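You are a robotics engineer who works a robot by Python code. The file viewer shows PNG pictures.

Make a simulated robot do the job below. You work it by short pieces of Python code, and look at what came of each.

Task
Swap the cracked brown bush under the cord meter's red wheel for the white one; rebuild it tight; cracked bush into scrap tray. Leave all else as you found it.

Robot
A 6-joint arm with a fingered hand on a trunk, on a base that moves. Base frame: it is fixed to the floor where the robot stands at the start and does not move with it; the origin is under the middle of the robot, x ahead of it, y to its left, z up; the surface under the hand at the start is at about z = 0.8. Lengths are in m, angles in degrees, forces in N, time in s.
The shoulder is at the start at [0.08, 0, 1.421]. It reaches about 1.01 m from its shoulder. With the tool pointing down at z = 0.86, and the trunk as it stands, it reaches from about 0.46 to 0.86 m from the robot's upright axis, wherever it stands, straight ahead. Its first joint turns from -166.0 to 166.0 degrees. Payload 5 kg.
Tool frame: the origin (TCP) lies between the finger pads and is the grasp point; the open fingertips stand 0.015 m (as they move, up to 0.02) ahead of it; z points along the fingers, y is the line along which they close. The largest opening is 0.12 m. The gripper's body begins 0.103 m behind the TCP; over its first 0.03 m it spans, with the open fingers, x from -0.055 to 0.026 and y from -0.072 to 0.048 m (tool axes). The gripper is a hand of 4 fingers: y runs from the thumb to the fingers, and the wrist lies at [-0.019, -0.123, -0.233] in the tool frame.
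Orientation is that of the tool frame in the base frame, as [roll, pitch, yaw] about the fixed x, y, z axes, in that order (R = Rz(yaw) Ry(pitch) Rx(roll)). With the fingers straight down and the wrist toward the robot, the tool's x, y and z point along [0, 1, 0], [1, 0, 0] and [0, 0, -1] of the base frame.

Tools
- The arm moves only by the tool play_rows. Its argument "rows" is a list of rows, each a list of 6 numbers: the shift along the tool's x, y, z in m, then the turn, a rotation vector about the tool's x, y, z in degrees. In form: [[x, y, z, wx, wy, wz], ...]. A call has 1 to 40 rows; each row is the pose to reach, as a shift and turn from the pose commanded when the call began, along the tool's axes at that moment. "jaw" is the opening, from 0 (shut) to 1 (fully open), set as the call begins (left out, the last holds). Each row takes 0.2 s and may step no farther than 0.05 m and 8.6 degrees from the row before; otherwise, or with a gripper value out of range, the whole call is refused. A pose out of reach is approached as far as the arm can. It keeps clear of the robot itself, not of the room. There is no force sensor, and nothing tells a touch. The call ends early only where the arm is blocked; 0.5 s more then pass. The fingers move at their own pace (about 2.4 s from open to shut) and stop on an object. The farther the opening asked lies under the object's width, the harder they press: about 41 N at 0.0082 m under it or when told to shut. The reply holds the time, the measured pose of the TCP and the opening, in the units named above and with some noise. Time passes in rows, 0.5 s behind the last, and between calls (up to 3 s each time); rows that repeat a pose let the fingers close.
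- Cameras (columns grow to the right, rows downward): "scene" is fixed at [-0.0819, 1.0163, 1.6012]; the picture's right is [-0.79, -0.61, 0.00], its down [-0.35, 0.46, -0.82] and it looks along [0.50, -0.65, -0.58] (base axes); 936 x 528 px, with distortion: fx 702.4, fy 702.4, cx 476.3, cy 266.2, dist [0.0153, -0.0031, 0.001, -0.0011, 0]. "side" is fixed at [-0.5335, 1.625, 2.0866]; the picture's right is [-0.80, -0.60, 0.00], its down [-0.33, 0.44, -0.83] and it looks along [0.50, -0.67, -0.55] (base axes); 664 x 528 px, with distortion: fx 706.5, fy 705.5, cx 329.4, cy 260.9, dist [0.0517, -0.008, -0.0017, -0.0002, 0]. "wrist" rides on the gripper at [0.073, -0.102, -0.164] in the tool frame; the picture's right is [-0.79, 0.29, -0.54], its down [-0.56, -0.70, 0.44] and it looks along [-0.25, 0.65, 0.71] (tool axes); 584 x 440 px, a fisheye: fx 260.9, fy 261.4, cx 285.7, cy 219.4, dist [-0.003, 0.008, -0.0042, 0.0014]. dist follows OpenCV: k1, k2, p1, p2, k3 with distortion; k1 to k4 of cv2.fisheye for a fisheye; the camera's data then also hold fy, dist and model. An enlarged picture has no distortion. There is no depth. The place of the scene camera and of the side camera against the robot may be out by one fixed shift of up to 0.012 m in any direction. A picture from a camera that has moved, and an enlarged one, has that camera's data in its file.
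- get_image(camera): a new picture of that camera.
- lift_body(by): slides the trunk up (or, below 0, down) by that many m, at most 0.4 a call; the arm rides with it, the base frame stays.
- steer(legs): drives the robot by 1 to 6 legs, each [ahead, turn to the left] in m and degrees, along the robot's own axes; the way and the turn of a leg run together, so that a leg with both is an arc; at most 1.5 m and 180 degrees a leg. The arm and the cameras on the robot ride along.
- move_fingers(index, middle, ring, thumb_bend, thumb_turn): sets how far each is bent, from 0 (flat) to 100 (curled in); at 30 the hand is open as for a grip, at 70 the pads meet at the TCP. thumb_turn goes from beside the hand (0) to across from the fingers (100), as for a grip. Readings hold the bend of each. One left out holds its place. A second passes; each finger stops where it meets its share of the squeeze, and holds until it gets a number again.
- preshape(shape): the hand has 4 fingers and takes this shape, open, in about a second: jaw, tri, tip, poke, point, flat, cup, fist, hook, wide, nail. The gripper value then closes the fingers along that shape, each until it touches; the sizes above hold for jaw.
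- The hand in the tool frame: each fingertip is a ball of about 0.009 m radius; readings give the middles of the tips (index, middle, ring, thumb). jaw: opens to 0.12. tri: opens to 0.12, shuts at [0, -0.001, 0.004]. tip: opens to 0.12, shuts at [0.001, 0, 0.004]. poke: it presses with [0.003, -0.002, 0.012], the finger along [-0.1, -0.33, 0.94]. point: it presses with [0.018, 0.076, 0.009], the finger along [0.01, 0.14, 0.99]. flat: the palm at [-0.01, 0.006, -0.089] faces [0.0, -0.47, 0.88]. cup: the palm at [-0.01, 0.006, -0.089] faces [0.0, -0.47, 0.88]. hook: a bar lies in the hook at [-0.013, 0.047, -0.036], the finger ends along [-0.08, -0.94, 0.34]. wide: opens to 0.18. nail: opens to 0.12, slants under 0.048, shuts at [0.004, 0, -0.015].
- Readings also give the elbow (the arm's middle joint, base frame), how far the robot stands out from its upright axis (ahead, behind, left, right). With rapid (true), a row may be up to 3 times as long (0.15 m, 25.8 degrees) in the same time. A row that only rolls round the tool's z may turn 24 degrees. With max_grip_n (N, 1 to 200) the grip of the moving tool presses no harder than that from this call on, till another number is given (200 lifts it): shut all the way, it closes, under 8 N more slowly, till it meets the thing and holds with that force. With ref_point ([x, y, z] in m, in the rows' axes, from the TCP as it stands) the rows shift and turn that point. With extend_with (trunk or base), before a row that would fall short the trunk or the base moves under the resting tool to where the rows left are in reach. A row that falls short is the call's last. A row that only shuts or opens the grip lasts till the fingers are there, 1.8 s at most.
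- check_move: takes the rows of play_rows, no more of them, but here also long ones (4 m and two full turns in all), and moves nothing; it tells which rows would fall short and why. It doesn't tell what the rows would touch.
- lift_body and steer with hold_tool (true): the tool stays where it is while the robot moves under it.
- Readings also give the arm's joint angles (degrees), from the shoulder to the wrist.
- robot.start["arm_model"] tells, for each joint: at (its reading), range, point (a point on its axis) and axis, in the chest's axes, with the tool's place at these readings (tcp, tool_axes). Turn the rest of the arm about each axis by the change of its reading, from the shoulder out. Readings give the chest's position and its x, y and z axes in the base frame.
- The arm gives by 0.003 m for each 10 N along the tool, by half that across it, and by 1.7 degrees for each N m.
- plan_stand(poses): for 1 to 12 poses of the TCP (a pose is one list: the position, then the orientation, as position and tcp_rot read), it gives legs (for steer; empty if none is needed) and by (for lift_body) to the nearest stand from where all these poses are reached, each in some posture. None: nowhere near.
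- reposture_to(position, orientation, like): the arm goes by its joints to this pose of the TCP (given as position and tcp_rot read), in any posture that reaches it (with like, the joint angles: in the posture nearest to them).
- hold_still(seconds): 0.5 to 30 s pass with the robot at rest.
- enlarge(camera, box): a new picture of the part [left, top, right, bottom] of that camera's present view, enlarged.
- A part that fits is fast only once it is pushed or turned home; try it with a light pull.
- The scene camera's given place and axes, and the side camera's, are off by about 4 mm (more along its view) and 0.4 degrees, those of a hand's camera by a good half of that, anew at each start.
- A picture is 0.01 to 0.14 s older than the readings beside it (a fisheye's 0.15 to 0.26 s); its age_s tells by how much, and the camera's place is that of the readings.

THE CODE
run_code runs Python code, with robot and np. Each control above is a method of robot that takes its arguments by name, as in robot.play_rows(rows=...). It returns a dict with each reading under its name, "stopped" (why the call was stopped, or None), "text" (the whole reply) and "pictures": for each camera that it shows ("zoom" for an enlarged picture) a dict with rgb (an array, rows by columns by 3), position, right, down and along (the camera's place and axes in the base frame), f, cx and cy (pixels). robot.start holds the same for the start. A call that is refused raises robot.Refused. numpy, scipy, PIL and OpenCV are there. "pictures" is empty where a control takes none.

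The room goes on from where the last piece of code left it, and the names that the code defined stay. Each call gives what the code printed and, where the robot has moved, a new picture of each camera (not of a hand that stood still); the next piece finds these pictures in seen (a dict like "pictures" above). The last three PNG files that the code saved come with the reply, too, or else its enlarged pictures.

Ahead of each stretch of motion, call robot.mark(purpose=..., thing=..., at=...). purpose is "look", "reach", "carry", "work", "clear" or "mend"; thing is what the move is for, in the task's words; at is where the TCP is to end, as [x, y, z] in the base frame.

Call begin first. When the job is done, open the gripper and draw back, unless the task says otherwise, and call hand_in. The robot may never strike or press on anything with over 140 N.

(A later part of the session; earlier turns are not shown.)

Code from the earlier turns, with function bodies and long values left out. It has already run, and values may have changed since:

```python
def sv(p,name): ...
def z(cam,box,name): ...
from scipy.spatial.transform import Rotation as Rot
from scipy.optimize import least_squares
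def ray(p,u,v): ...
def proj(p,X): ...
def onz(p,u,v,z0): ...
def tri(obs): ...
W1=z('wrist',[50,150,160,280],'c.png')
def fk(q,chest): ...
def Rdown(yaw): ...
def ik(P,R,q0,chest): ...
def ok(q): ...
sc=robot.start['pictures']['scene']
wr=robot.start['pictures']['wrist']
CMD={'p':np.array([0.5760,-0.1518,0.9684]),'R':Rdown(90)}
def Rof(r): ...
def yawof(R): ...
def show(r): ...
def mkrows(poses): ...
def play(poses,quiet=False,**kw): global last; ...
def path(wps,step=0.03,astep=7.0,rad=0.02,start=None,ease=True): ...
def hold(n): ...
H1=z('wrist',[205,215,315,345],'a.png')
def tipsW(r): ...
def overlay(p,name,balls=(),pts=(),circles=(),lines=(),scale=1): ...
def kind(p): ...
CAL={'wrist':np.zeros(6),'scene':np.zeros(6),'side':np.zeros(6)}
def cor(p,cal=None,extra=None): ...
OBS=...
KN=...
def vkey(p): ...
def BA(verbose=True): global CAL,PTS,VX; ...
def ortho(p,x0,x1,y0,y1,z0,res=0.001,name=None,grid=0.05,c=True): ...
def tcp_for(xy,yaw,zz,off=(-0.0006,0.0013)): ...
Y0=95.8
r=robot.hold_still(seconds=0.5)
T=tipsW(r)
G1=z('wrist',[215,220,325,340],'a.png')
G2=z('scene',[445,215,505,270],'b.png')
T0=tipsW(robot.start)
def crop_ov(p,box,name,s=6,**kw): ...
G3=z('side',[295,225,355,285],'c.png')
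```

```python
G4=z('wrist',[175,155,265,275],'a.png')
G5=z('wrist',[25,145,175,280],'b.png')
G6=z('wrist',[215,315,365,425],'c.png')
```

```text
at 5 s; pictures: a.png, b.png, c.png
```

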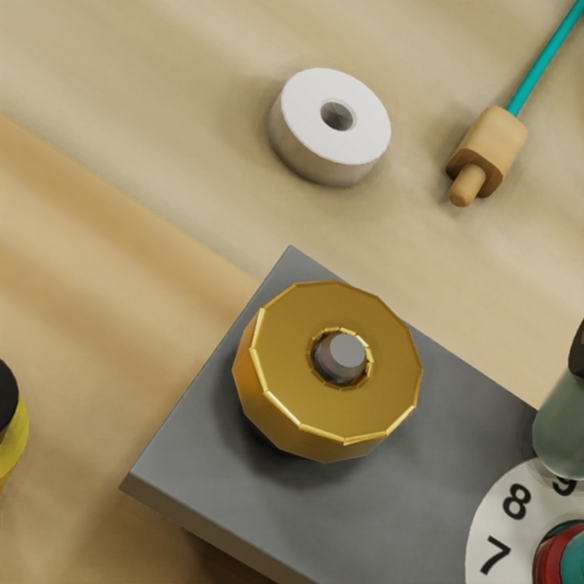

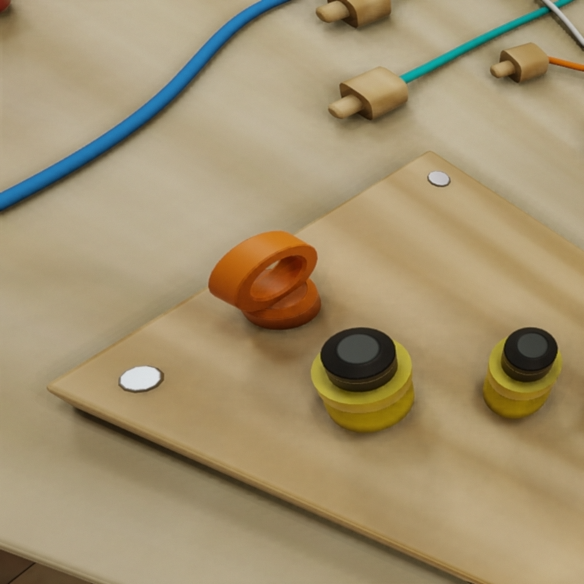

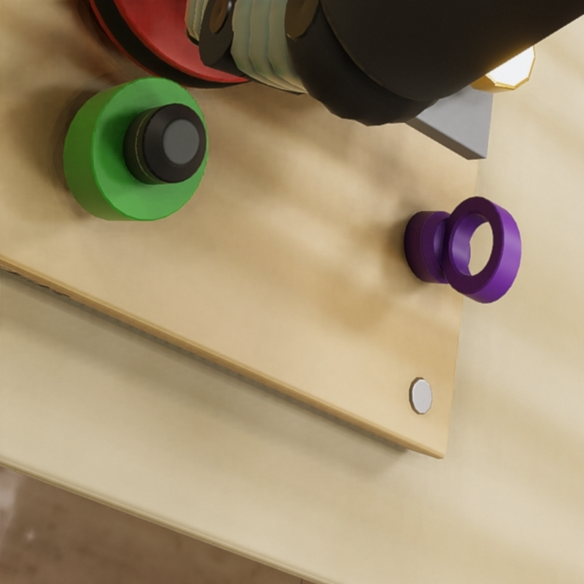

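```python
OBS['studL'].append((G4,346,350));OBS['bush'].append((G4,338,114));OBS['brBL'].append((G4,290,245));OBS['brFL'].append((G4,130,474))
OBS['screwFL'].append((G5,141,378));OBS['screwBL'].append((G5,438.5,178.5));OBS['capY1'].append((G5,358,348));OBS['capY2'].append((G5,532,345))
OBS['screwFR'].append((G6,421,396));OBS['cap'].append((G6,181,141));OBS['brFR'].append((G6,486,157));OBS['teal'].append((G1,605/1.5,349/1.5))
LOOSE={vkey(H1)}
def BA(verbose=True,which=None):
    global CAL,PTS,VX
    names=list(OBS);views=sorted({vkey(o[0]) for k in names for o in OBS[k] if kind(o[0])=='wrist'})
    X0=np.array([tri([(cor(p),u,v) for p,u,v in OBS[k]])[0] for k in names])
    def unpack(x):
        cal={'wrist':x[:6],'scene':x[6:12],'side':x[12:18]};n=18+6*len(views)
        return cal,dict(zip(views,x[18:n].reshape(-1,6))),dict(zip(names,x[n:].reshape(-1,3)))
    # rays in camera axes, once
    def prep(p,u,v):
        B=np.array([p['right'],p['down'],p['along']]).T;U,_,Vt=np.linalg.svd(B);B=U@Vt
        q=dict(p);q['right'],q['down'],q['along']=np.eye(3);d=ray(q,u,v)[1]
        return (kind(p),vkey(p),np.array(p['position']),B,d)
    PO={k:[prep(*o) for o in OBS[k]] for k in names};PK=[(X,prep(p,u,v),s) for X,p,u,v,s in KN]
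    def perp(o,X,cal,vx,cache):
        kd,vk,pos,B,d=o
        if vk not in cache:
            c=cal[kd]+(vx[vk] if vk in vx else 0);cache[vk]=(pos+B@c[:3],B@Rot.from_rotvec(c[3:]).as_matrix())
        pp,B2=cache[vk];e=(X-pp)@B2;return e-d*(e@d)
    def f(x):
        cal,vx,P=unpack(x);res=[];cache={};c2={}
        for k in names:
            for o in PO[k]: res.append(perp(o,P[k],cal,vx,cache)/(0.00025 if o[0]=='wrist' else 0.0004))
        for X,o,s in PK: res.append(perp(o,X,cal,{},c2)/s)
        res+=[cal['wrist'][:3]/[0.0015,0.0015,0.004],cal['wrist'][3:]/np.radians(0.25)]
        for c in ('scene','side'): res+=[cal[c][:3]/[0.008,0.008,0.015],cal[c][3:]/np.radians(0.4)]
        for v,e in vx.items(): res+=[e[:3]/(0.003 if v in LOOSE else 0.0002),e[3:]/np.radians(0.4 if v in LOOSE else 0.04)]
        return np.concatenate(res)
    x0=np.r_[CAL['wrist'],CAL['scene'],CAL['side'],np.zeros(6*len(views)),X0.ravel()]
    s=least_squares(f,x0,x_scale=0.001,loss='soft_l1',f_scale=2)
    CAL,VX,PTS=unpack(s.x)
    if verbose:
        for c in CAL: print(c,CAL[c][:3]*1000,np.degrees(CAL[c][3:]))
        for v,e in VX.items(): print(' view',np.array(v),np.round(e[:3]*1000,1),np.round(np.degrees(e[3:]),2))
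        sd=np.sqrt(np.diag(np.linalg.inv(s.jac.T@s.jac)))[18+6*len(views):].reshape(-1,3)
        for i,k in enumerate(names):
            if which is None or k in which: print(k,PTS[k],'sd',np.round(sd[i]*1000,1),'res',np.round([1000*np.linalg.norm(perp(o,PTS[k],CAL,VX,{})) for o in PO[k]],2))
        print('known',np.round([1000*np.linalg.norm(perp(o,X,CAL,{},{})) for X,o,s_ in PK],2))
Rg=Rof(r);Tg=T+np.outer([-1,-1,0,1],Rg[:,1])*0.0013
KN=[(Tg[0],G1,510/1.5,168/1.5,0.0015),(Tg[1],G1,648/1.5,258/1.5,0.0015),(Tg[0],G2,302,301,0.0015),(Tg[1],G2,359,247,0.0015),(Tg[3],G2,557,350,0.0025),(Tg[0],G3,356/1.4,384/1.4,0.002),(Tg[3],G3,554/1.4,422/1.4,0.0025)]
BA()
```

```text
wrist [ 1.0802 -1.7652 -0.1026] [-0.0113 -0.1275  0.103 ]
scene [-2.9171  2.3647 -2.6603] [-0.0195 -0.1837  0.5002]
side [ 2.795   0.3375 -8.1613] [-0.1229 -0.1103  0.1994]
 view [ 0.4726 -0.0793  1.1315] [-0. -0. -0.] [-0.01 -0.01  0.01]
 view [0.4802 0.2284 1.0447] [-0.  0.  0.] [ 0.01  0.   -0.01]
 view [0.4843 0.2208 1.0952] [ 3.6  3.3 -0.6] [ 0.05  0.17 -0.09]
studR [0.6045 0.0837 0.8836] sd [1.4 1.3 1.6] res [0.12 0.18 0.34]
studL [0.5906 0.223  0.884 ] sd [1.4 1.3 1.6] res [0.79 0.31 0.98 0.09 0.25]
teal [0.5967 0.1602 0.8827] sd [1.4 1.3 1.6] res [0.33 0.21 0.94 0.23 0.3 ]
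screwFR [0.5289 0.0296 0.8169] sd [1.4 1.3 1.7] res [0.03 0.24 0.14 0.13 0.15]
screwFL [0.497  0.3443 0.8168] sd [1.5 1.3 1.7] res [0.25 0.25 0.12 0.1 ]
screwBL [0.6147 0.3566 0.8164] sd [1.5 1.3 1.7] res [0.05 0.04 0.11 0.12]
brFR [0.5801 0.0631 0.863 ] sd [1.4 1.3 1.6] res [0.24 0.15 0.4  0.1 ]
brBL [0.6155 0.2422 0.8631] sd [1.5 1.3 1.7] res [0.25 0.1  1.23 0.31]
brFL [0.5619 0.2368 0.8636] sd [1.4 1.2 1.6] res [0.15 0.08 0.32 0.2 ]
bush [0.6958 0.26   0.812 ] sd [1.6 1.3 1.7] res [0.53 0.19 0.12 0.09 0.08]
cap [0.5357 0.1539 0.8639] sd [1.4 1.3 1.6] res [0.15 0.08 0.1  0.16 0.05]
capY1 [0.5257 0.2971 0.8636] sd [1.4 1.2 1.6] res [0.19 0.14 0.07 0.17]
capY2 [0.5574 0.2643 0.8634] sd [1.4 1.2 1.6] res [0.11 0.17 0.14 0.17]
known [0.8  0.51 0.3  0.51 1.91 0.82 1.94]
at 5 s; pictures: none, as the robot has not moved
```

```python
TEAL=PTS['teal'][:2].copy()
g=tcp_for(TEAL,Y0,0.8825)
robot.mark(purpose='reach',thing='teal pointer',at=list(g))
r=play(path([(g,Rdown(Y0))],step=0.01))
r=play(hold(2),jaw=0,max_grip_n=30)
def look(r,box=[215,220,325,340],sbox=None,circles=(),pts=(),lines=(),balls=True):
    T=tipsW(r);b=[(T[i],0.009) for i in (0,1,3)] if balls else []
    a=z('wrist',box,'a.png');overlay(cor(a),'a.png',balls=b,circles=circles,pts=pts,lines=lines,scale=1.5)
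    if sbox is None:
        u=proj(cor(sc),np.array(r['position'])-[0,0,0.012])[0];sbox=[int(u[0]-32),int(u[1]-25),int(u[0]+32),int(u[1]+25)]
    s=z('scene',sbox,'b.png');overlay(cor(s),'b.png',balls=b,circles=circles,pts=pts,lines=lines)
    return a,s
a,s=look(r,circles=[(PTS['teal'],0.009)])
```

```text
t 6.3 stop None pos [0.5956, 0.1625, 0.883] rot [180.0, -0.1, 95.9] err mm [0.2 1.9 0.5] erot [0.1 0.  0.1] w 0.0311
   tips [[0.0118, 0.0258, 0.0047], [-0.0109, 0.0261, 0.0051], [-0.0335, -0.0081, -0.0651], [-0.0001, -0.0267, 0.004]] q [-18.2, 6.8, 0.0, 105.8, -7.5, -76.3, 11.7] chest [0.0012, 0.001, 1.4195]
t 8.2 stop None pos [0.5955, 0.1627, 0.8826] rot [179.9, 0.0, 95.9] err mm [0.1 2.1 0.1] erot [ 0.  -0.1  0.1] w 0.0069
   tips [[0.0115, 0.0069, 0.0032], [-0.0121, 0.015, 0.0055], [-0.0323, -0.0084, -0.0722], [0.001, -0.0121, 0.0028]] q [-18.3, 6.8, 0.0, 105.8, -7.6, -76.2, 11.7] chest [0.0013, 0.0011, 1.4195]
at 8 s; pictures: scene, wrist, side, a.png, b.png
```

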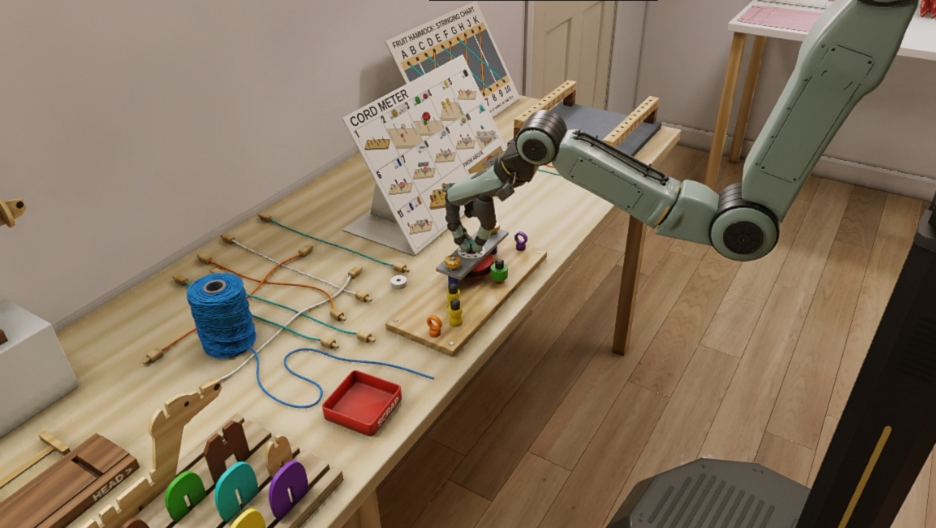

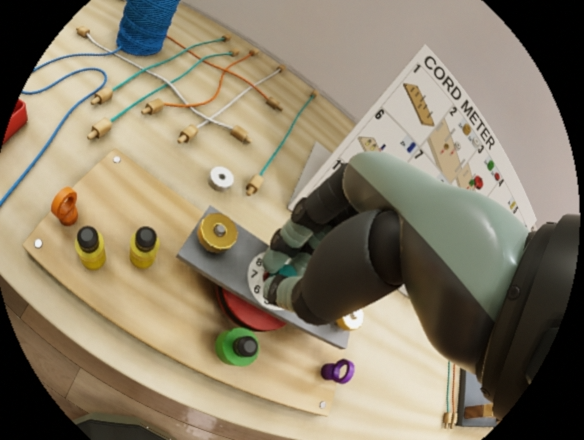

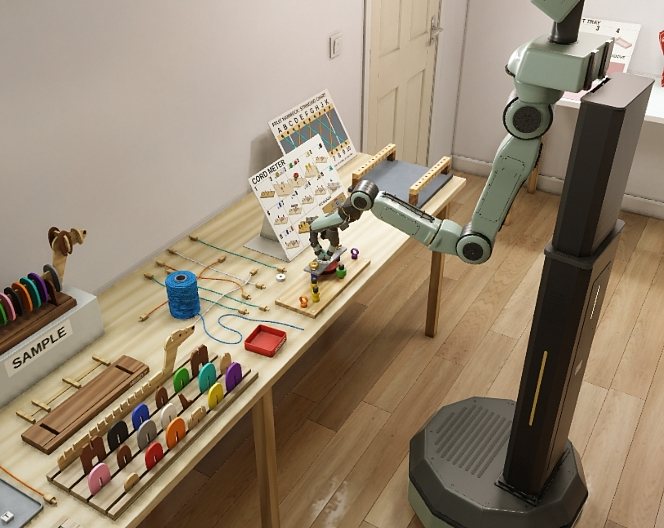

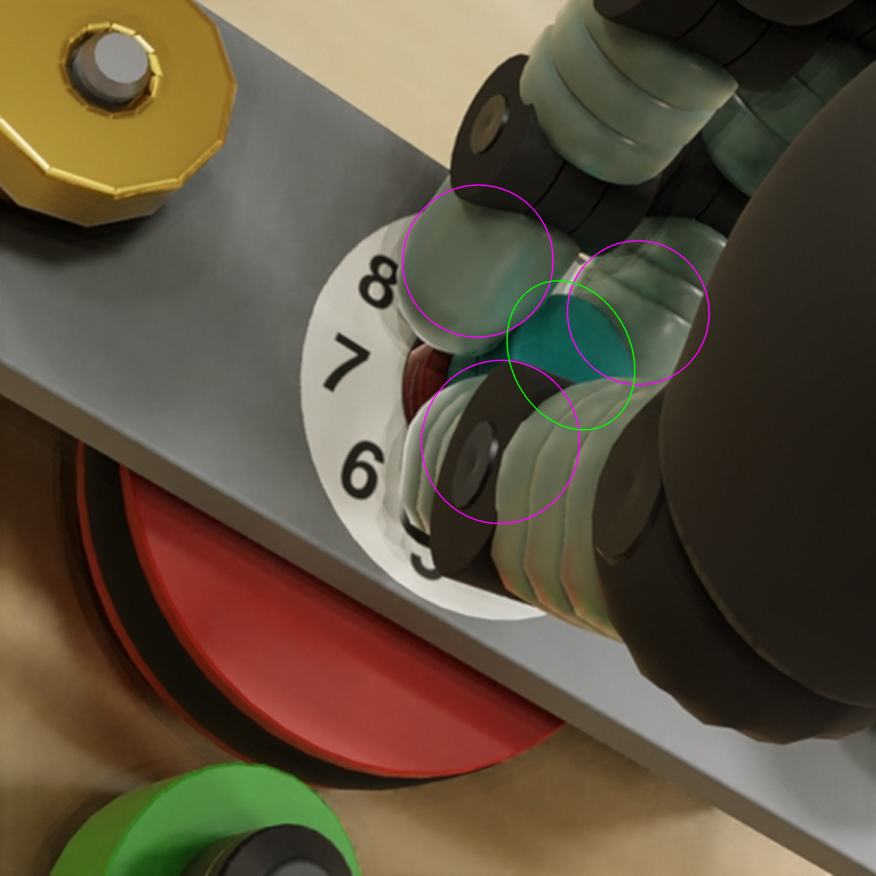

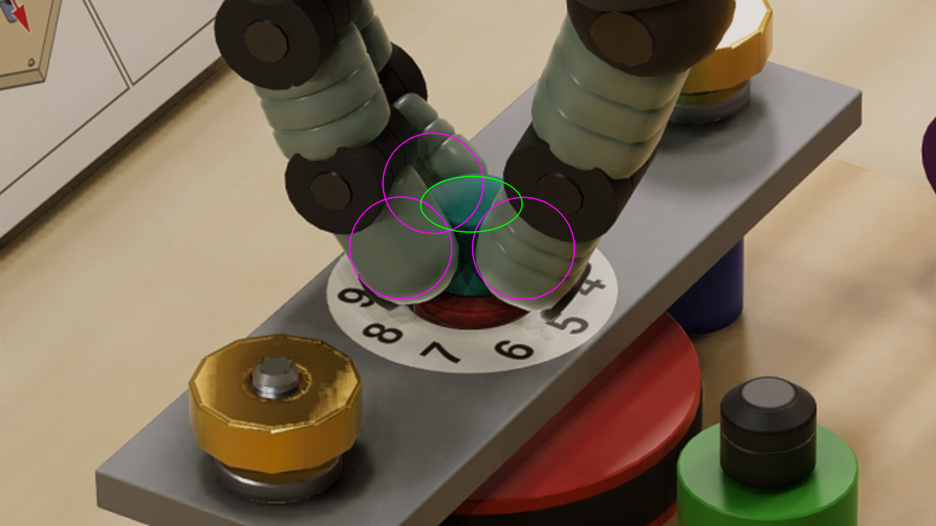

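```python
g_teal=(np.array(r['position']),Rof(r),CMD['p'].copy())
p0=CMD['p'].copy()
robot.mark(purpose='work',thing='teal pointer: pull it off the hub',at=list(p0+[0,0,0.03]))
r=play([(p0+[0,0,d],CMD['R']) for d in (0.002,0.004,0.007,0.010,0.014,0.019,0.025,0.029,0.030,0.030)])
a,s=look(r)
```

```text
t 10.7 stop None pos [0.5948, 0.1612, 0.9107] rot [180.0, 0.0, 95.9] err mm [-0.6  0.6 -1.8] erot [ 0.  -0.   0.1] w 0.0054
   tips [[0.0107, 0.0064, 0.0047], [-0.0105, 0.0163, 0.0044], [-0.0326, -0.0055, -0.0776], [0.001, -0.0121, 0.0028]] q [-18.1, 8.0, 0.0, 109.3, -7.3, -80.9, 10.9] chest [0.0011, 0.001, 1.4195]
at 11 s; pictures: scene, wrist, side, a.png, b.png
```

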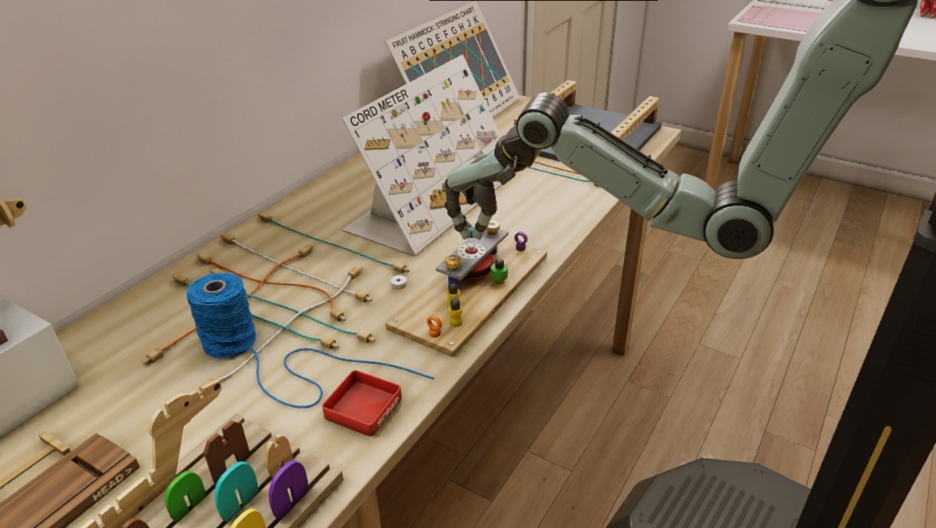

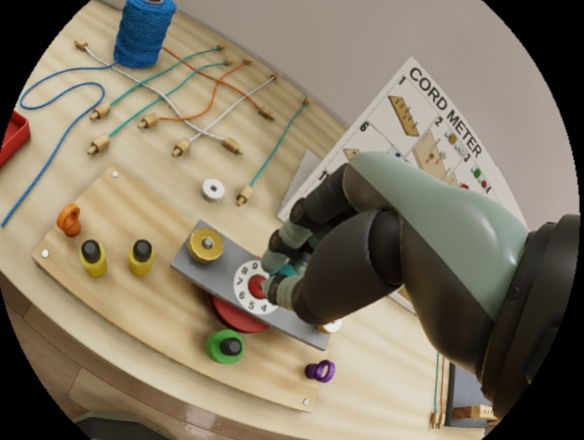

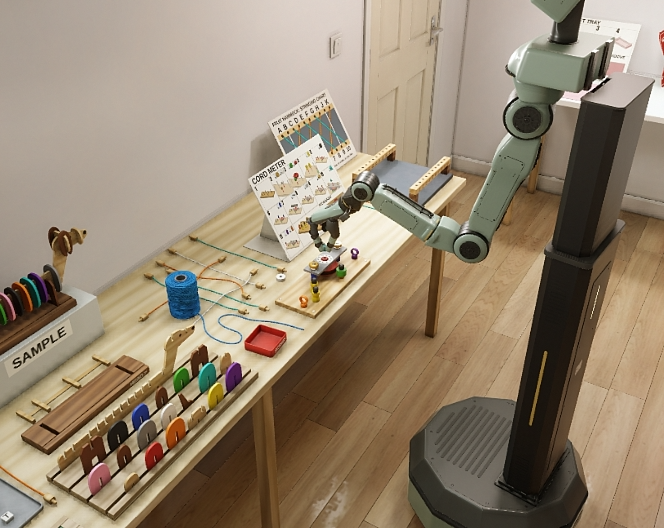

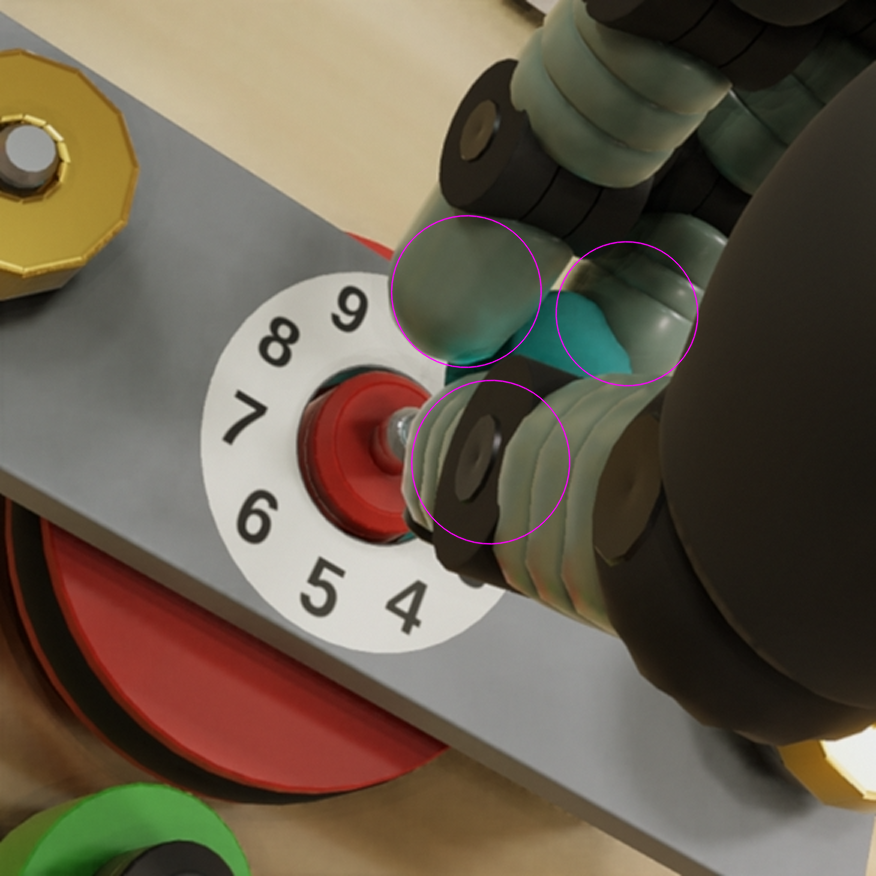

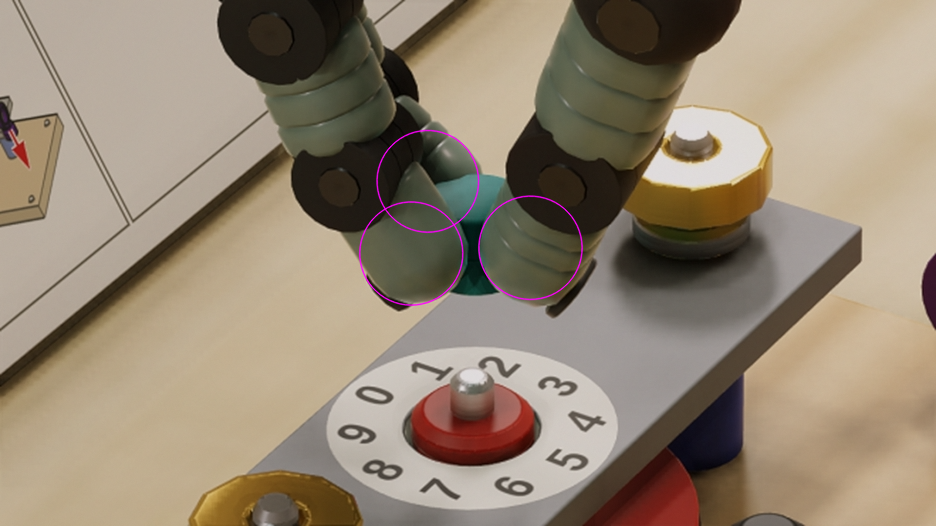

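```python
R0=Rdown(Y0)
P_TEAL=np.array([0.68,-0.19,0.8175])
robot.mark(purpose='carry',thing='teal pointer to a free spot on the table',at=list(P_TEAL))
r=play(path([([0.605,0.13,0.925],R0),([0.66,-0.03,0.915],R0),(P_TEAL+[0,0,0.05],R0),(P_TEAL+[0,0,0.004],R0)],step=0.035,rad=0.04)+[(P_TEAL+[0,0,0.001],R0),(P_TEAL,R0)])
a,s=look(r,balls=False)
```

```text
t 14.4 stop None pos [0.6799, -0.1899, 0.8193] rot [179.9, 0.1, 95.6] err mm [-0.1  0.1  1.8] erot [-0.1 -0.1 -0.2] w 0.0038
   tips [[0.0089, -0.0015, 0.0013], [-0.0139, 0.016, 0.0054], [-0.0326, -0.0055, -0.0776], [-0.0002, -0.0098, 0.003]] q [24.7, 21.5, 0.0, 74.1, 19.8, -63.8, -34.1] chest [0.0012, 0.0009, 1.4195]
at 14 s; pictures: scene, wrist, side, a.png, b.png
```

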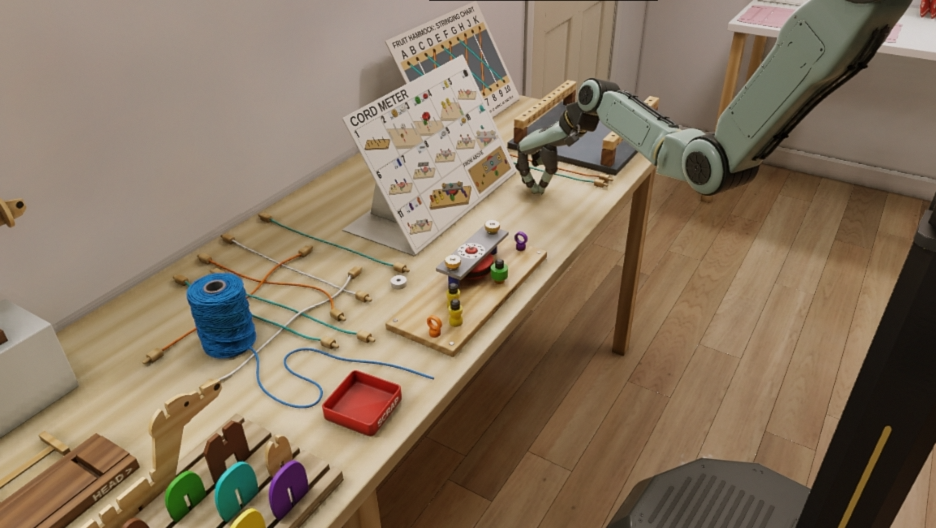

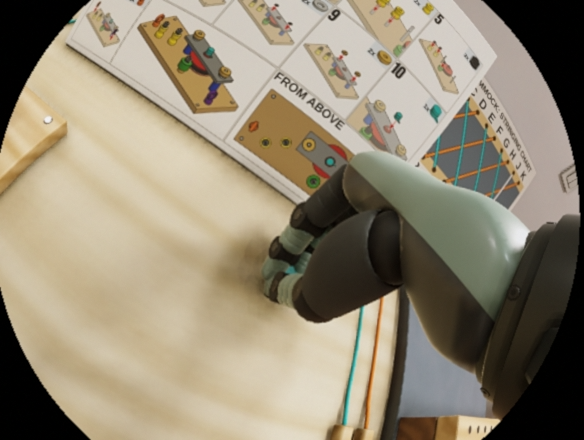

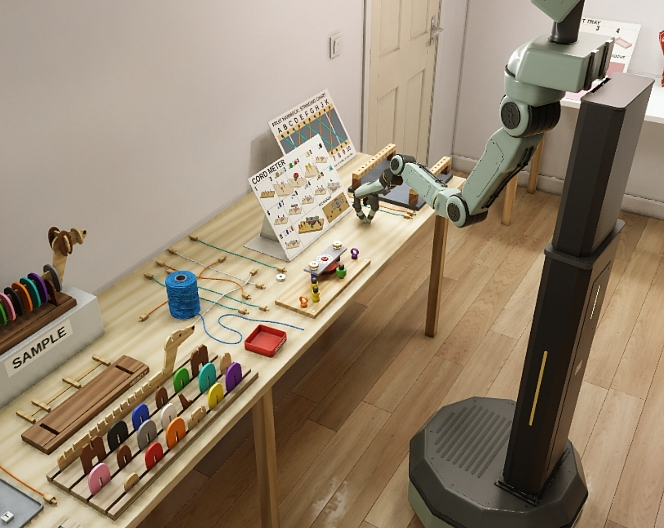

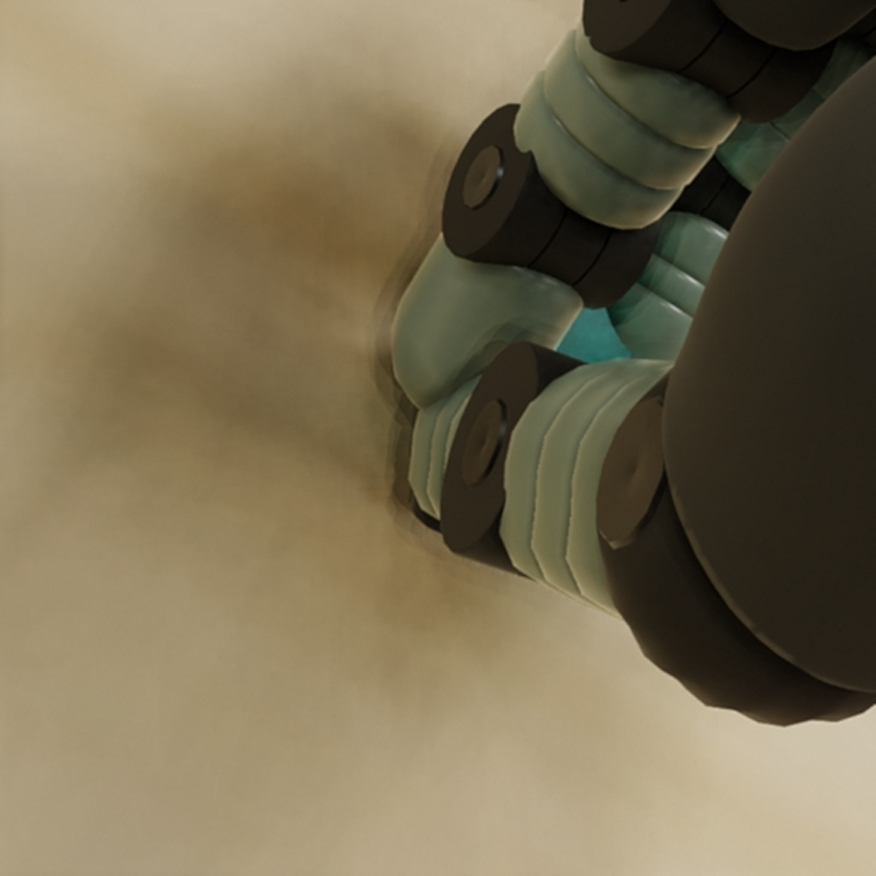

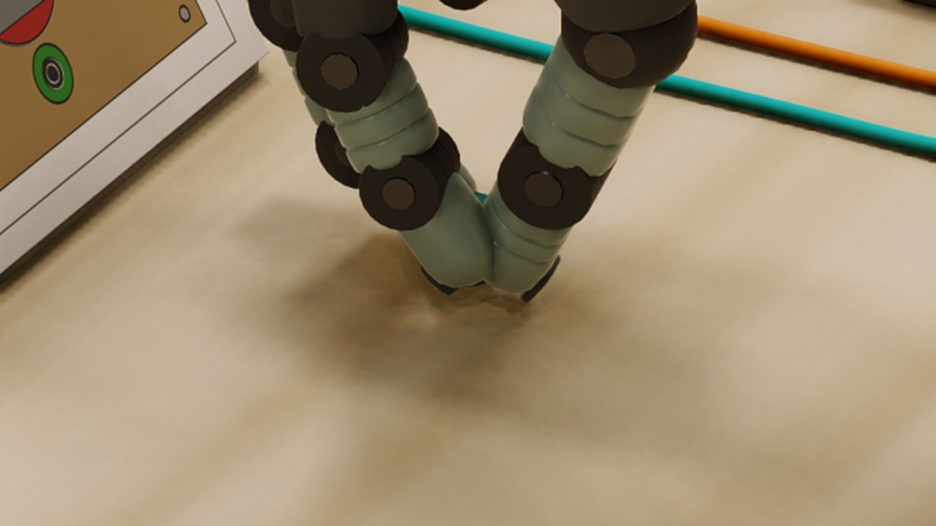

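```python
pp=P_TEAL-[0,0,0.003]
robot.mark(purpose='carry',thing='teal pointer onto the table',at=list(pp))
r=play([(pp,R0)])
robot.mark(purpose='clear',thing='teal pointer',at=list(pp))
r=play(hold(1),jaw=0.3)
a,s=look(r,balls=False)
```

```text
t 15.1 stop None pos [0.68, -0.1911, 0.8159] rot [179.8, 0.2, 95.6] err mm [ 0.  -1.1  1.4] erot [-0.2 -0.2 -0.2] w 0.0039
   tips [[0.0095, -0.0032, 0.0008], [-0.0109, 0.0172, 0.0056], [-0.0326, -0.0055, -0.0776], [-0.0011, -0.0109, 0.003]] q [24.8, 21.7, 0.0, 73.4, 19.9, -63.2, -34.4] chest [0.001, 0.0009, 1.4195]
t 16.8 stop None pos [0.6801, -0.1906, 0.8146] rot [179.9, 0.1, 95.6] err mm [ 0.1 -0.6  0.1] erot [-0.1 -0.1 -0.2] w 0.0404
   tips [[0.0121, 0.0279, 0.005], [-0.0123, 0.0287, 0.005], [-0.0322, -0.0076, -0.0662], [0.0, -0.0295, 0.0029]] q [24.8, 21.7, 0.0, 73.2, 19.9, -63.2, -34.3] chest [0.0011, 0.0009, 1.4195]
at 17 s; pictures: scene, wrist, side, a.png, b.png
```

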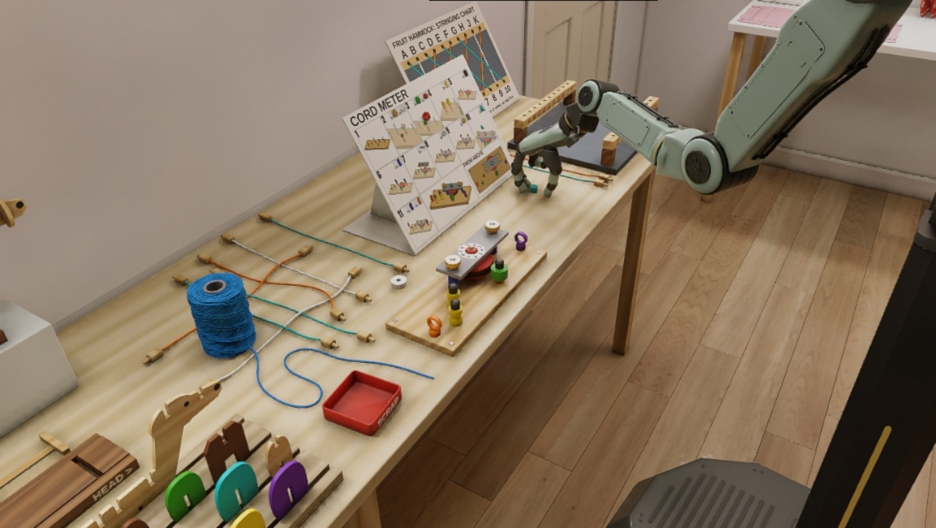

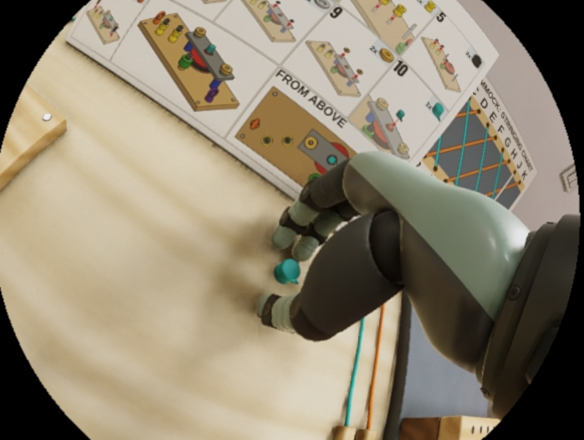

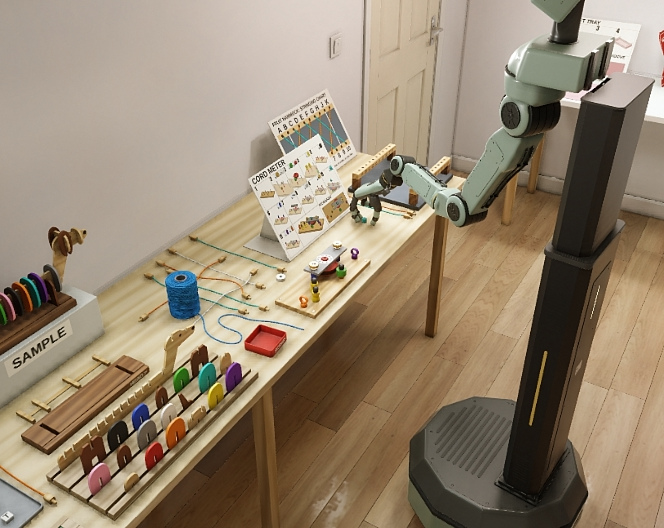

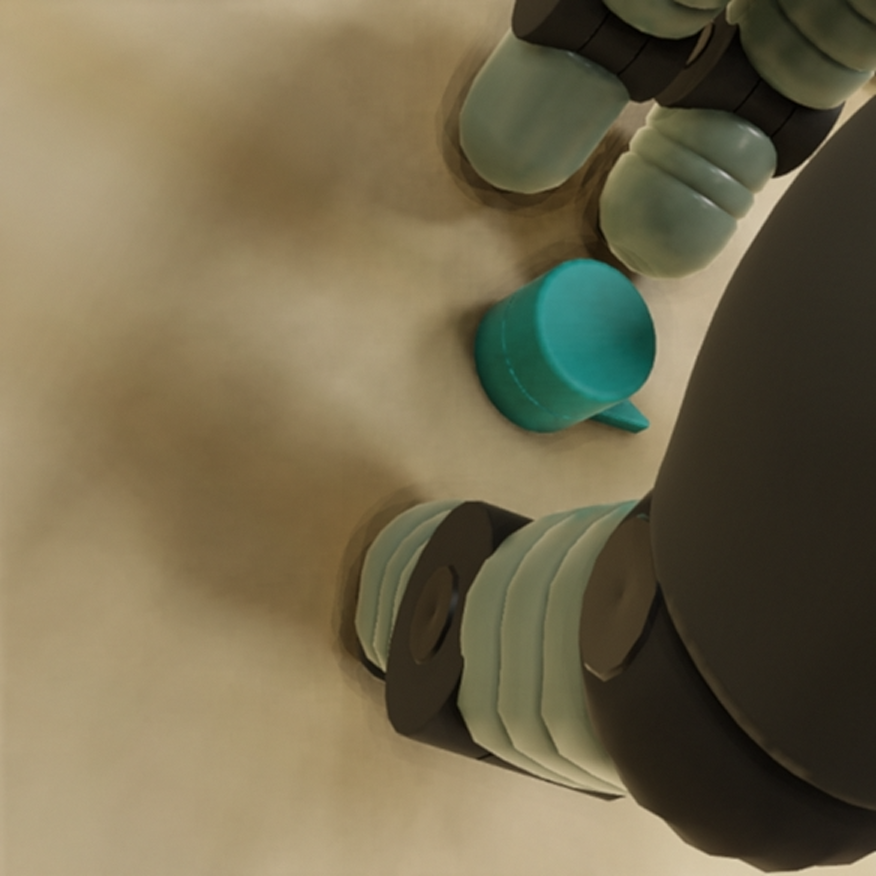

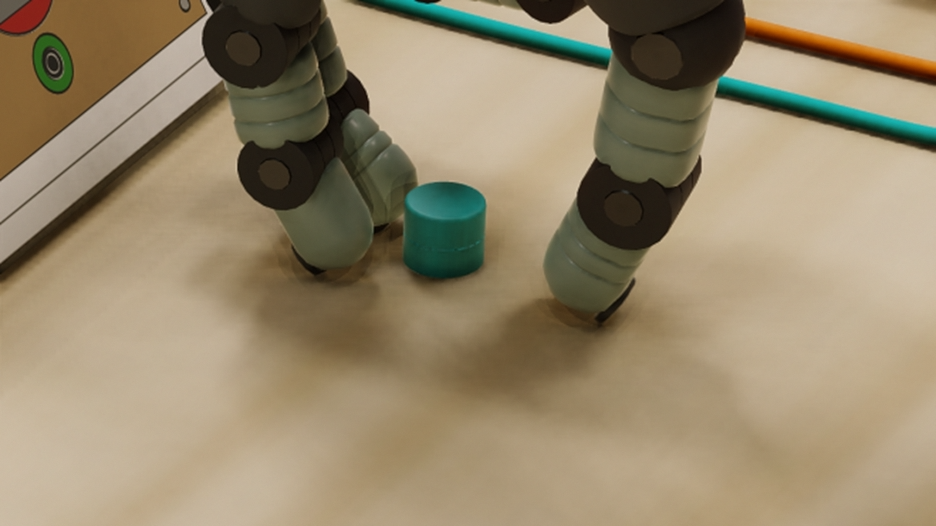

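```python
OBS['tealT']=[(a,596/1.5,329/1.5),(s,446,200)]
BA(which=['studR','studL','tealT','teal'])
NOFF=(-0.0005,0.0008)
SR=PTS['studR'][:2].copy()
h=tcp_for(SR,20,0.910,NOFF)
robot.mark(purpose='reach',thing='right thumb nut',at=list(tcp_for(SR,20,0.881,NOFF)))
p0=CMD['p'].copy()
r=play(path([(p0+[0,0,0.045],Rdown(93)),([0.64,-0.03,0.92],Rdown(55)),(h+[0,0,0.012],Rdown(22)),(h,Rdown(20))],step=0.035,astep=7.5,rad=0.04)+[(h,Rdown(20))],jaw=0.37,max_grip_n=200)
a,s=look(r,box=[190,210,330,360],circles=[(PTS['studR'],0.0025),(PTS['studR']-[0,0,0.0035],0.015)])
```

```text
wrist [ 1.0367 -1.7386 -0.1806] [ 0.0012 -0.1206  0.1   ]
scene [-2.4053  2.8455 -2.7868] [ 0.002  -0.2066  0.5021]
side [ 3.1312  0.6515 -8.3665] [-0.1145 -0.119   0.1985]
 view [ 0.4726 -0.0793  1.1315] [ 0.  -0.1 -0. ] [-0.01 -0.01  0.02]
 view [0.4802 0.2284 1.0447] [0. 0. 0.] [ 0.01  0.   -0.01]
 view [0.4843 0.2208 1.0952] [ 3.6  3.3 -0.6] [ 0.06  0.17 -0.09]
 view [ 0.572  -0.128   0.9775] [-0.  0. -0.] [-0. -0.  0.]
studR [0.6045 0.0837 0.8836] sd [1.4 1.3 1.6] res [0.1  0.17 0.34]
studL [0.5906 0.223  0.8841] sd [1.4 1.2 1.6] res [0.78 0.3  0.98 0.09 0.25]
teal [0.5967 0.1602 0.8827] sd [1.4 1.3 1.6] res [0.34 0.21 0.94 0.23 0.31]
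tealT [ 0.6902 -0.1957  0.815 ] sd [1.8 1.5 2.3] res [0.02 0.05]
known [0.79 0.51 0.29 0.53 1.9  0.83 1.94]
t 19.8 stop None pos [0.605, 0.083, 0.907] rot [179.7, -0.2, 19.9] err mm [ 0.3 -1.6 -3. ] erot [-0.2 -0.3 -0.1] w 0.0445
   tips [[0.0118, 0.0305, 0.0052], [-0.0118, 0.0313, 0.0046], [-0.0328, -0.008, -0.0658], [-0.0002, -0.0328, 0.0031]] q [-22.7, 19.5, 0.0, 92.3, -39.8, -108.8, 78.4] chest [0.0011, 0.001, 1.4195]
at 20 s; pictures: scene, wrist, side, a.png, b.png
```

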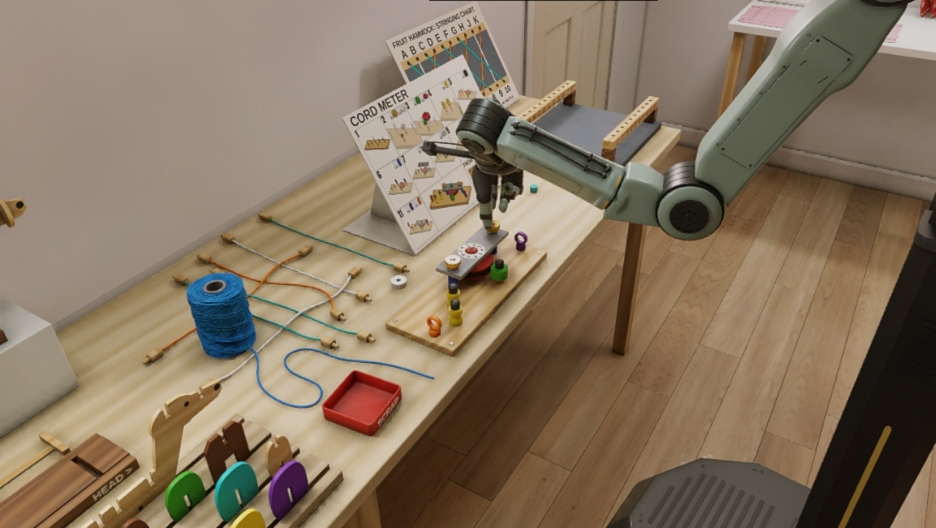

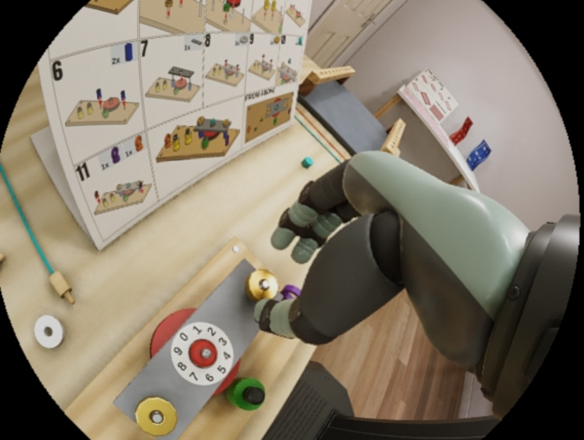

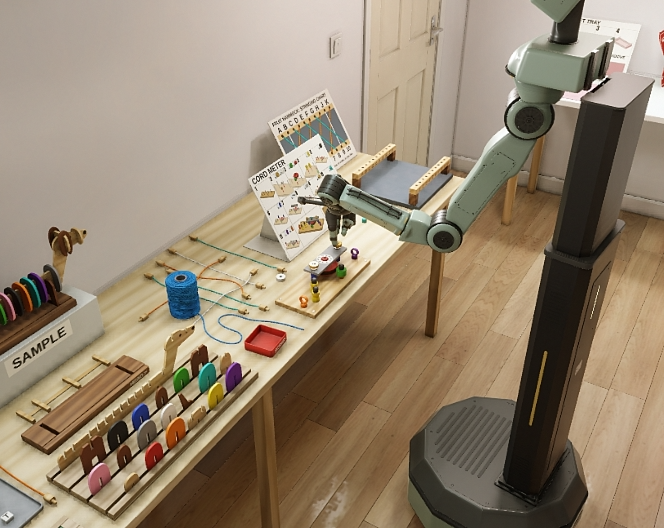

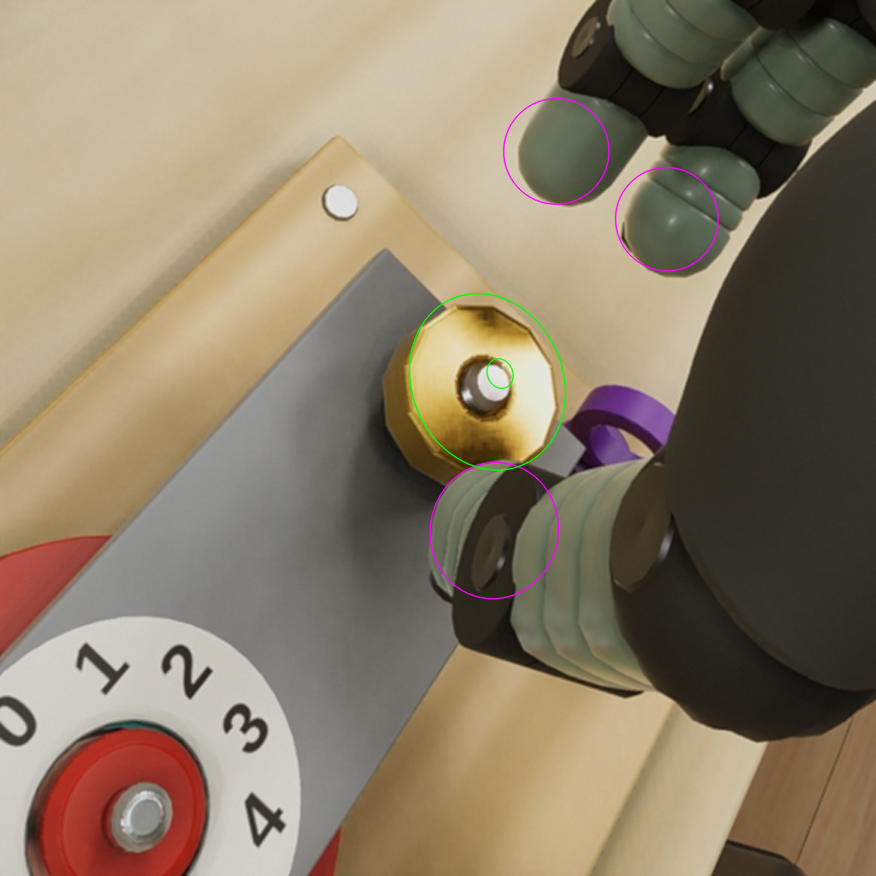

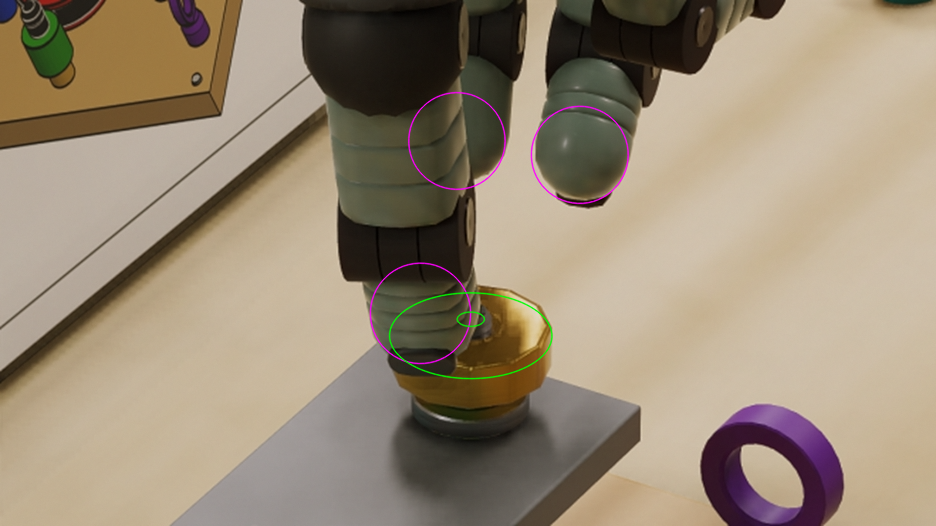

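```python
K1=a
K2=z('wrist',[105,330,275,439],'a.png')
K3=z('wrist',[15,260,105,365],'b.png')
K4=z('scene',[456,232,490,262],'c.png')
```

```text
at 20 s; pictures: a.png, b.png, c.png
```

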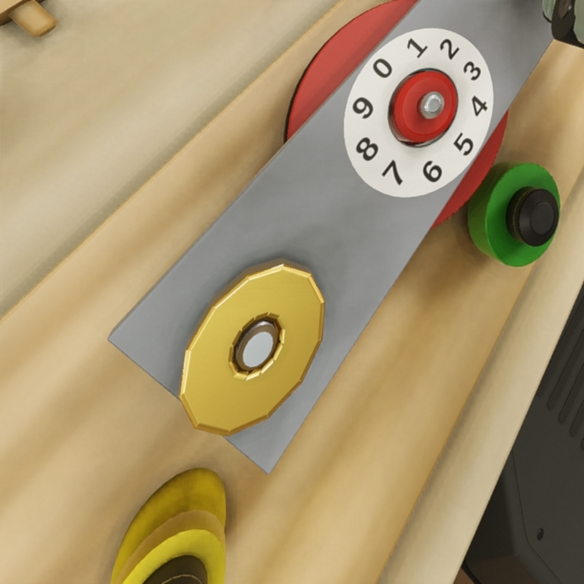

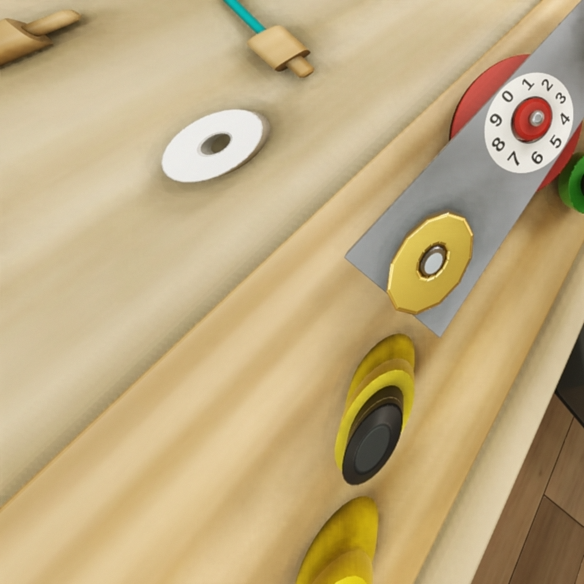

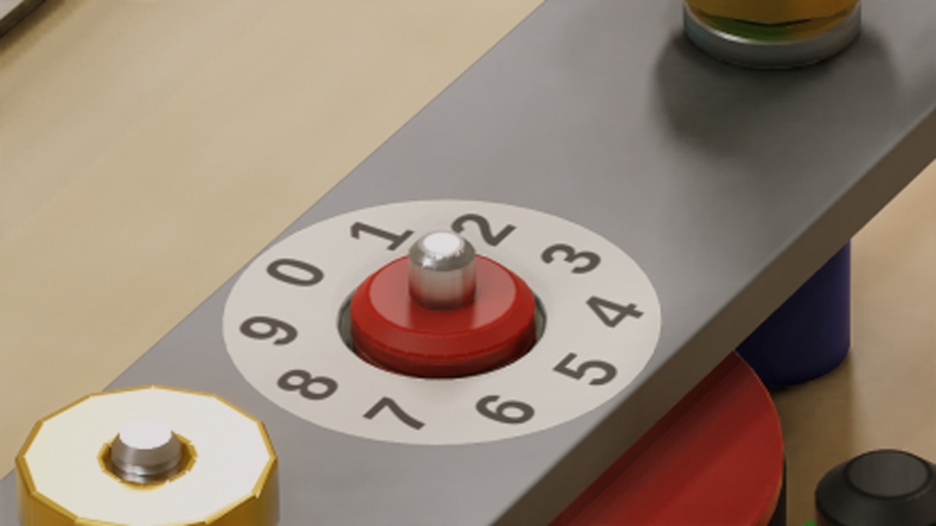

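```python
OBS['studR'].append((K1,493/1.5-.17,381/1.5-.17));OBS['screwBR']=[(W1,453,197),(K1,339/1.5,201/1.5)];OBS['brBR']=[(W1,352,100),(K1,386/1.5,248/1.5)]
OBS['hubpin']=[(K1,143/1.5,815/1.5),(K4,441,243)]
OBS['studL'].append((K2,258,348));OBS['brBL'].append((K2,108,340));OBS['brFL'].append((K2,269,473));OBS['cap'].append((K2,541,217));OBS['bush'].append((K3,215,144));OBS['capY2'].append((K3,373,448))
BA()
```

```text
wrist [ 1.8835 -4.8042  1.077 ] [-0.4889 -0.3651 -0.1162]
scene [-10.486    7.7478  -5.1997] [0.1956 0.0965 0.2442]
side [ -9.5404   5.6299 -13.8636] [ 0.002   0.1769 -0.0668]
 view [ 0.4726 -0.0793  1.1315] [-0.1 -0.1  0.1] [-0.03  0.02  0.08]
 view [0.4802 0.2284 1.0447] [-0.2  0.3  0.1] [-0.03 -0.    0.01]
 view [0.4843 0.2208 1.0952] [ 3.3  3.2 -0.2] [ 0.01  0.2  -0.03]
 view [ 0.572  -0.128   0.9775] [-0.   0.1 -0. ] [-0.01 -0.    0.  ]
 view [0.6373 0.2058 1.0714] [ 0.4 -0.3 -0.2] [ 0.08 -0.03 -0.2 ]
studR [0.6054 0.0838 0.8834] sd [0.4 0.4 0.9] res [0.37 0.17 0.3  0.29]
studL [0.5921 0.2235 0.883 ] sd [0.5 0.5 0.9] res [0.53 0.47 1.22 0.1  0.35 0.14]
teal [0.5981 0.1606 0.882 ] sd [0.5 0.5 0.9] res [0.26 0.35 0.82 0.26 0.18]
screwFR [0.5293 0.0298 0.8173] sd [0.4 0.5 1. ] res [0.08 0.14 0.25 0.14 0.17]
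screwFL [0.4977 0.3455 0.8154] sd [0.6 0.7 1.1] res [0.28 0.27 0.16 0.15]
screwBL [0.616  0.3575 0.8144] sd [0.6 0.7 1.1] res [0.08 0.06 0.16 0.17]
brFR [0.5811 0.0633 0.8629] sd [0.4 0.5 1. ] res [0.3  0.34 0.36 0.21]
brBL [0.6169 0.2428 0.8617] sd [0.5 0.5 1. ] res [0.17 0.12 1.3  0.36 0.04]
brFL [0.5636 0.2374 0.862 ] sd [0.5 0.5 1. ] res [0.23 0.17 0.31 0.26 0.44]
bush [0.6969 0.2602 0.8099] sd [0.6 0.5 1.1] res [0.17 0.28 0.49 0.2  0.11 0.8 ]
cap [0.537  0.1544 0.8633] sd [0.4 0.4 0.9] res [0.1  0.32 0.23 0.35 0.29 1.38]
capY1 [0.5271 0.2981 0.8622] sd [0.5 0.6 1. ] res [0.36 0.28 0.01 0.22]
capY2 [0.5591 0.265  0.8616] sd [0.5 0.5 1. ] res [0.2  0.4  0.28 0.08 0.26]
tealT [ 0.6894 -0.1939  0.818 ] sd [1.2 1.  1.9] res [0.11 0.28]
screwBR [0.6469 0.0416 0.8154] sd [0.4 0.5 1. ] res [0.47 0.65]
brBR [0.6334 0.0694 0.8624] sd [0.4 0.5 1. ] res [0.45 0.6 ]
hubpin [0.5983 0.1605 0.8742] sd [0.5 0.5 1. ] res [0.04 0.1 ]
known [0.56 0.89 1.21 1.85 1.98 2.14 1.96]
at 20 s; pictures: none, as the robot has not moved
```

```python
SR=np.array([0.6052,0.0838]);SL=np.array([0.5915,0.2233]);HUB=np.array([0.5977,0.1604])
g=tcp_for(SR,20,0.8815,NOFF)
robot.mark(purpose='reach',thing='right thumb nut',at=list(g))
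r=play([(g+[0,0,d],Rdown(20)) for d in (0.019,0.010,0.004,0.001,0)])
a,s=look(r,box=[215,220,335,340],circles=[([*SR,0.8834],0.0025),([*SR,0.880],0.015)])
```

```text
t 21.0 stop None pos [0.6044, 0.085, 0.8816] rot [179.8, -0.1, 20.0] err mm [-1.   0.3  0.1] erot [-0.2 -0.2 -0. ] w 0.0445
   tips [[0.0118, 0.0305, 0.0052], [-0.0118, 0.0313, 0.0046], [-0.0328, -0.008, -0.0658], [-0.0002, -0.0328, 0.0031]] q [-22.7, 18.7, 0.0, 89.0, -38.8, -105.5, 81.2] chest [0.0012, 0.001, 1.4195]
at 21 s; pictures: scene, wrist, side, a.png, b.png
```

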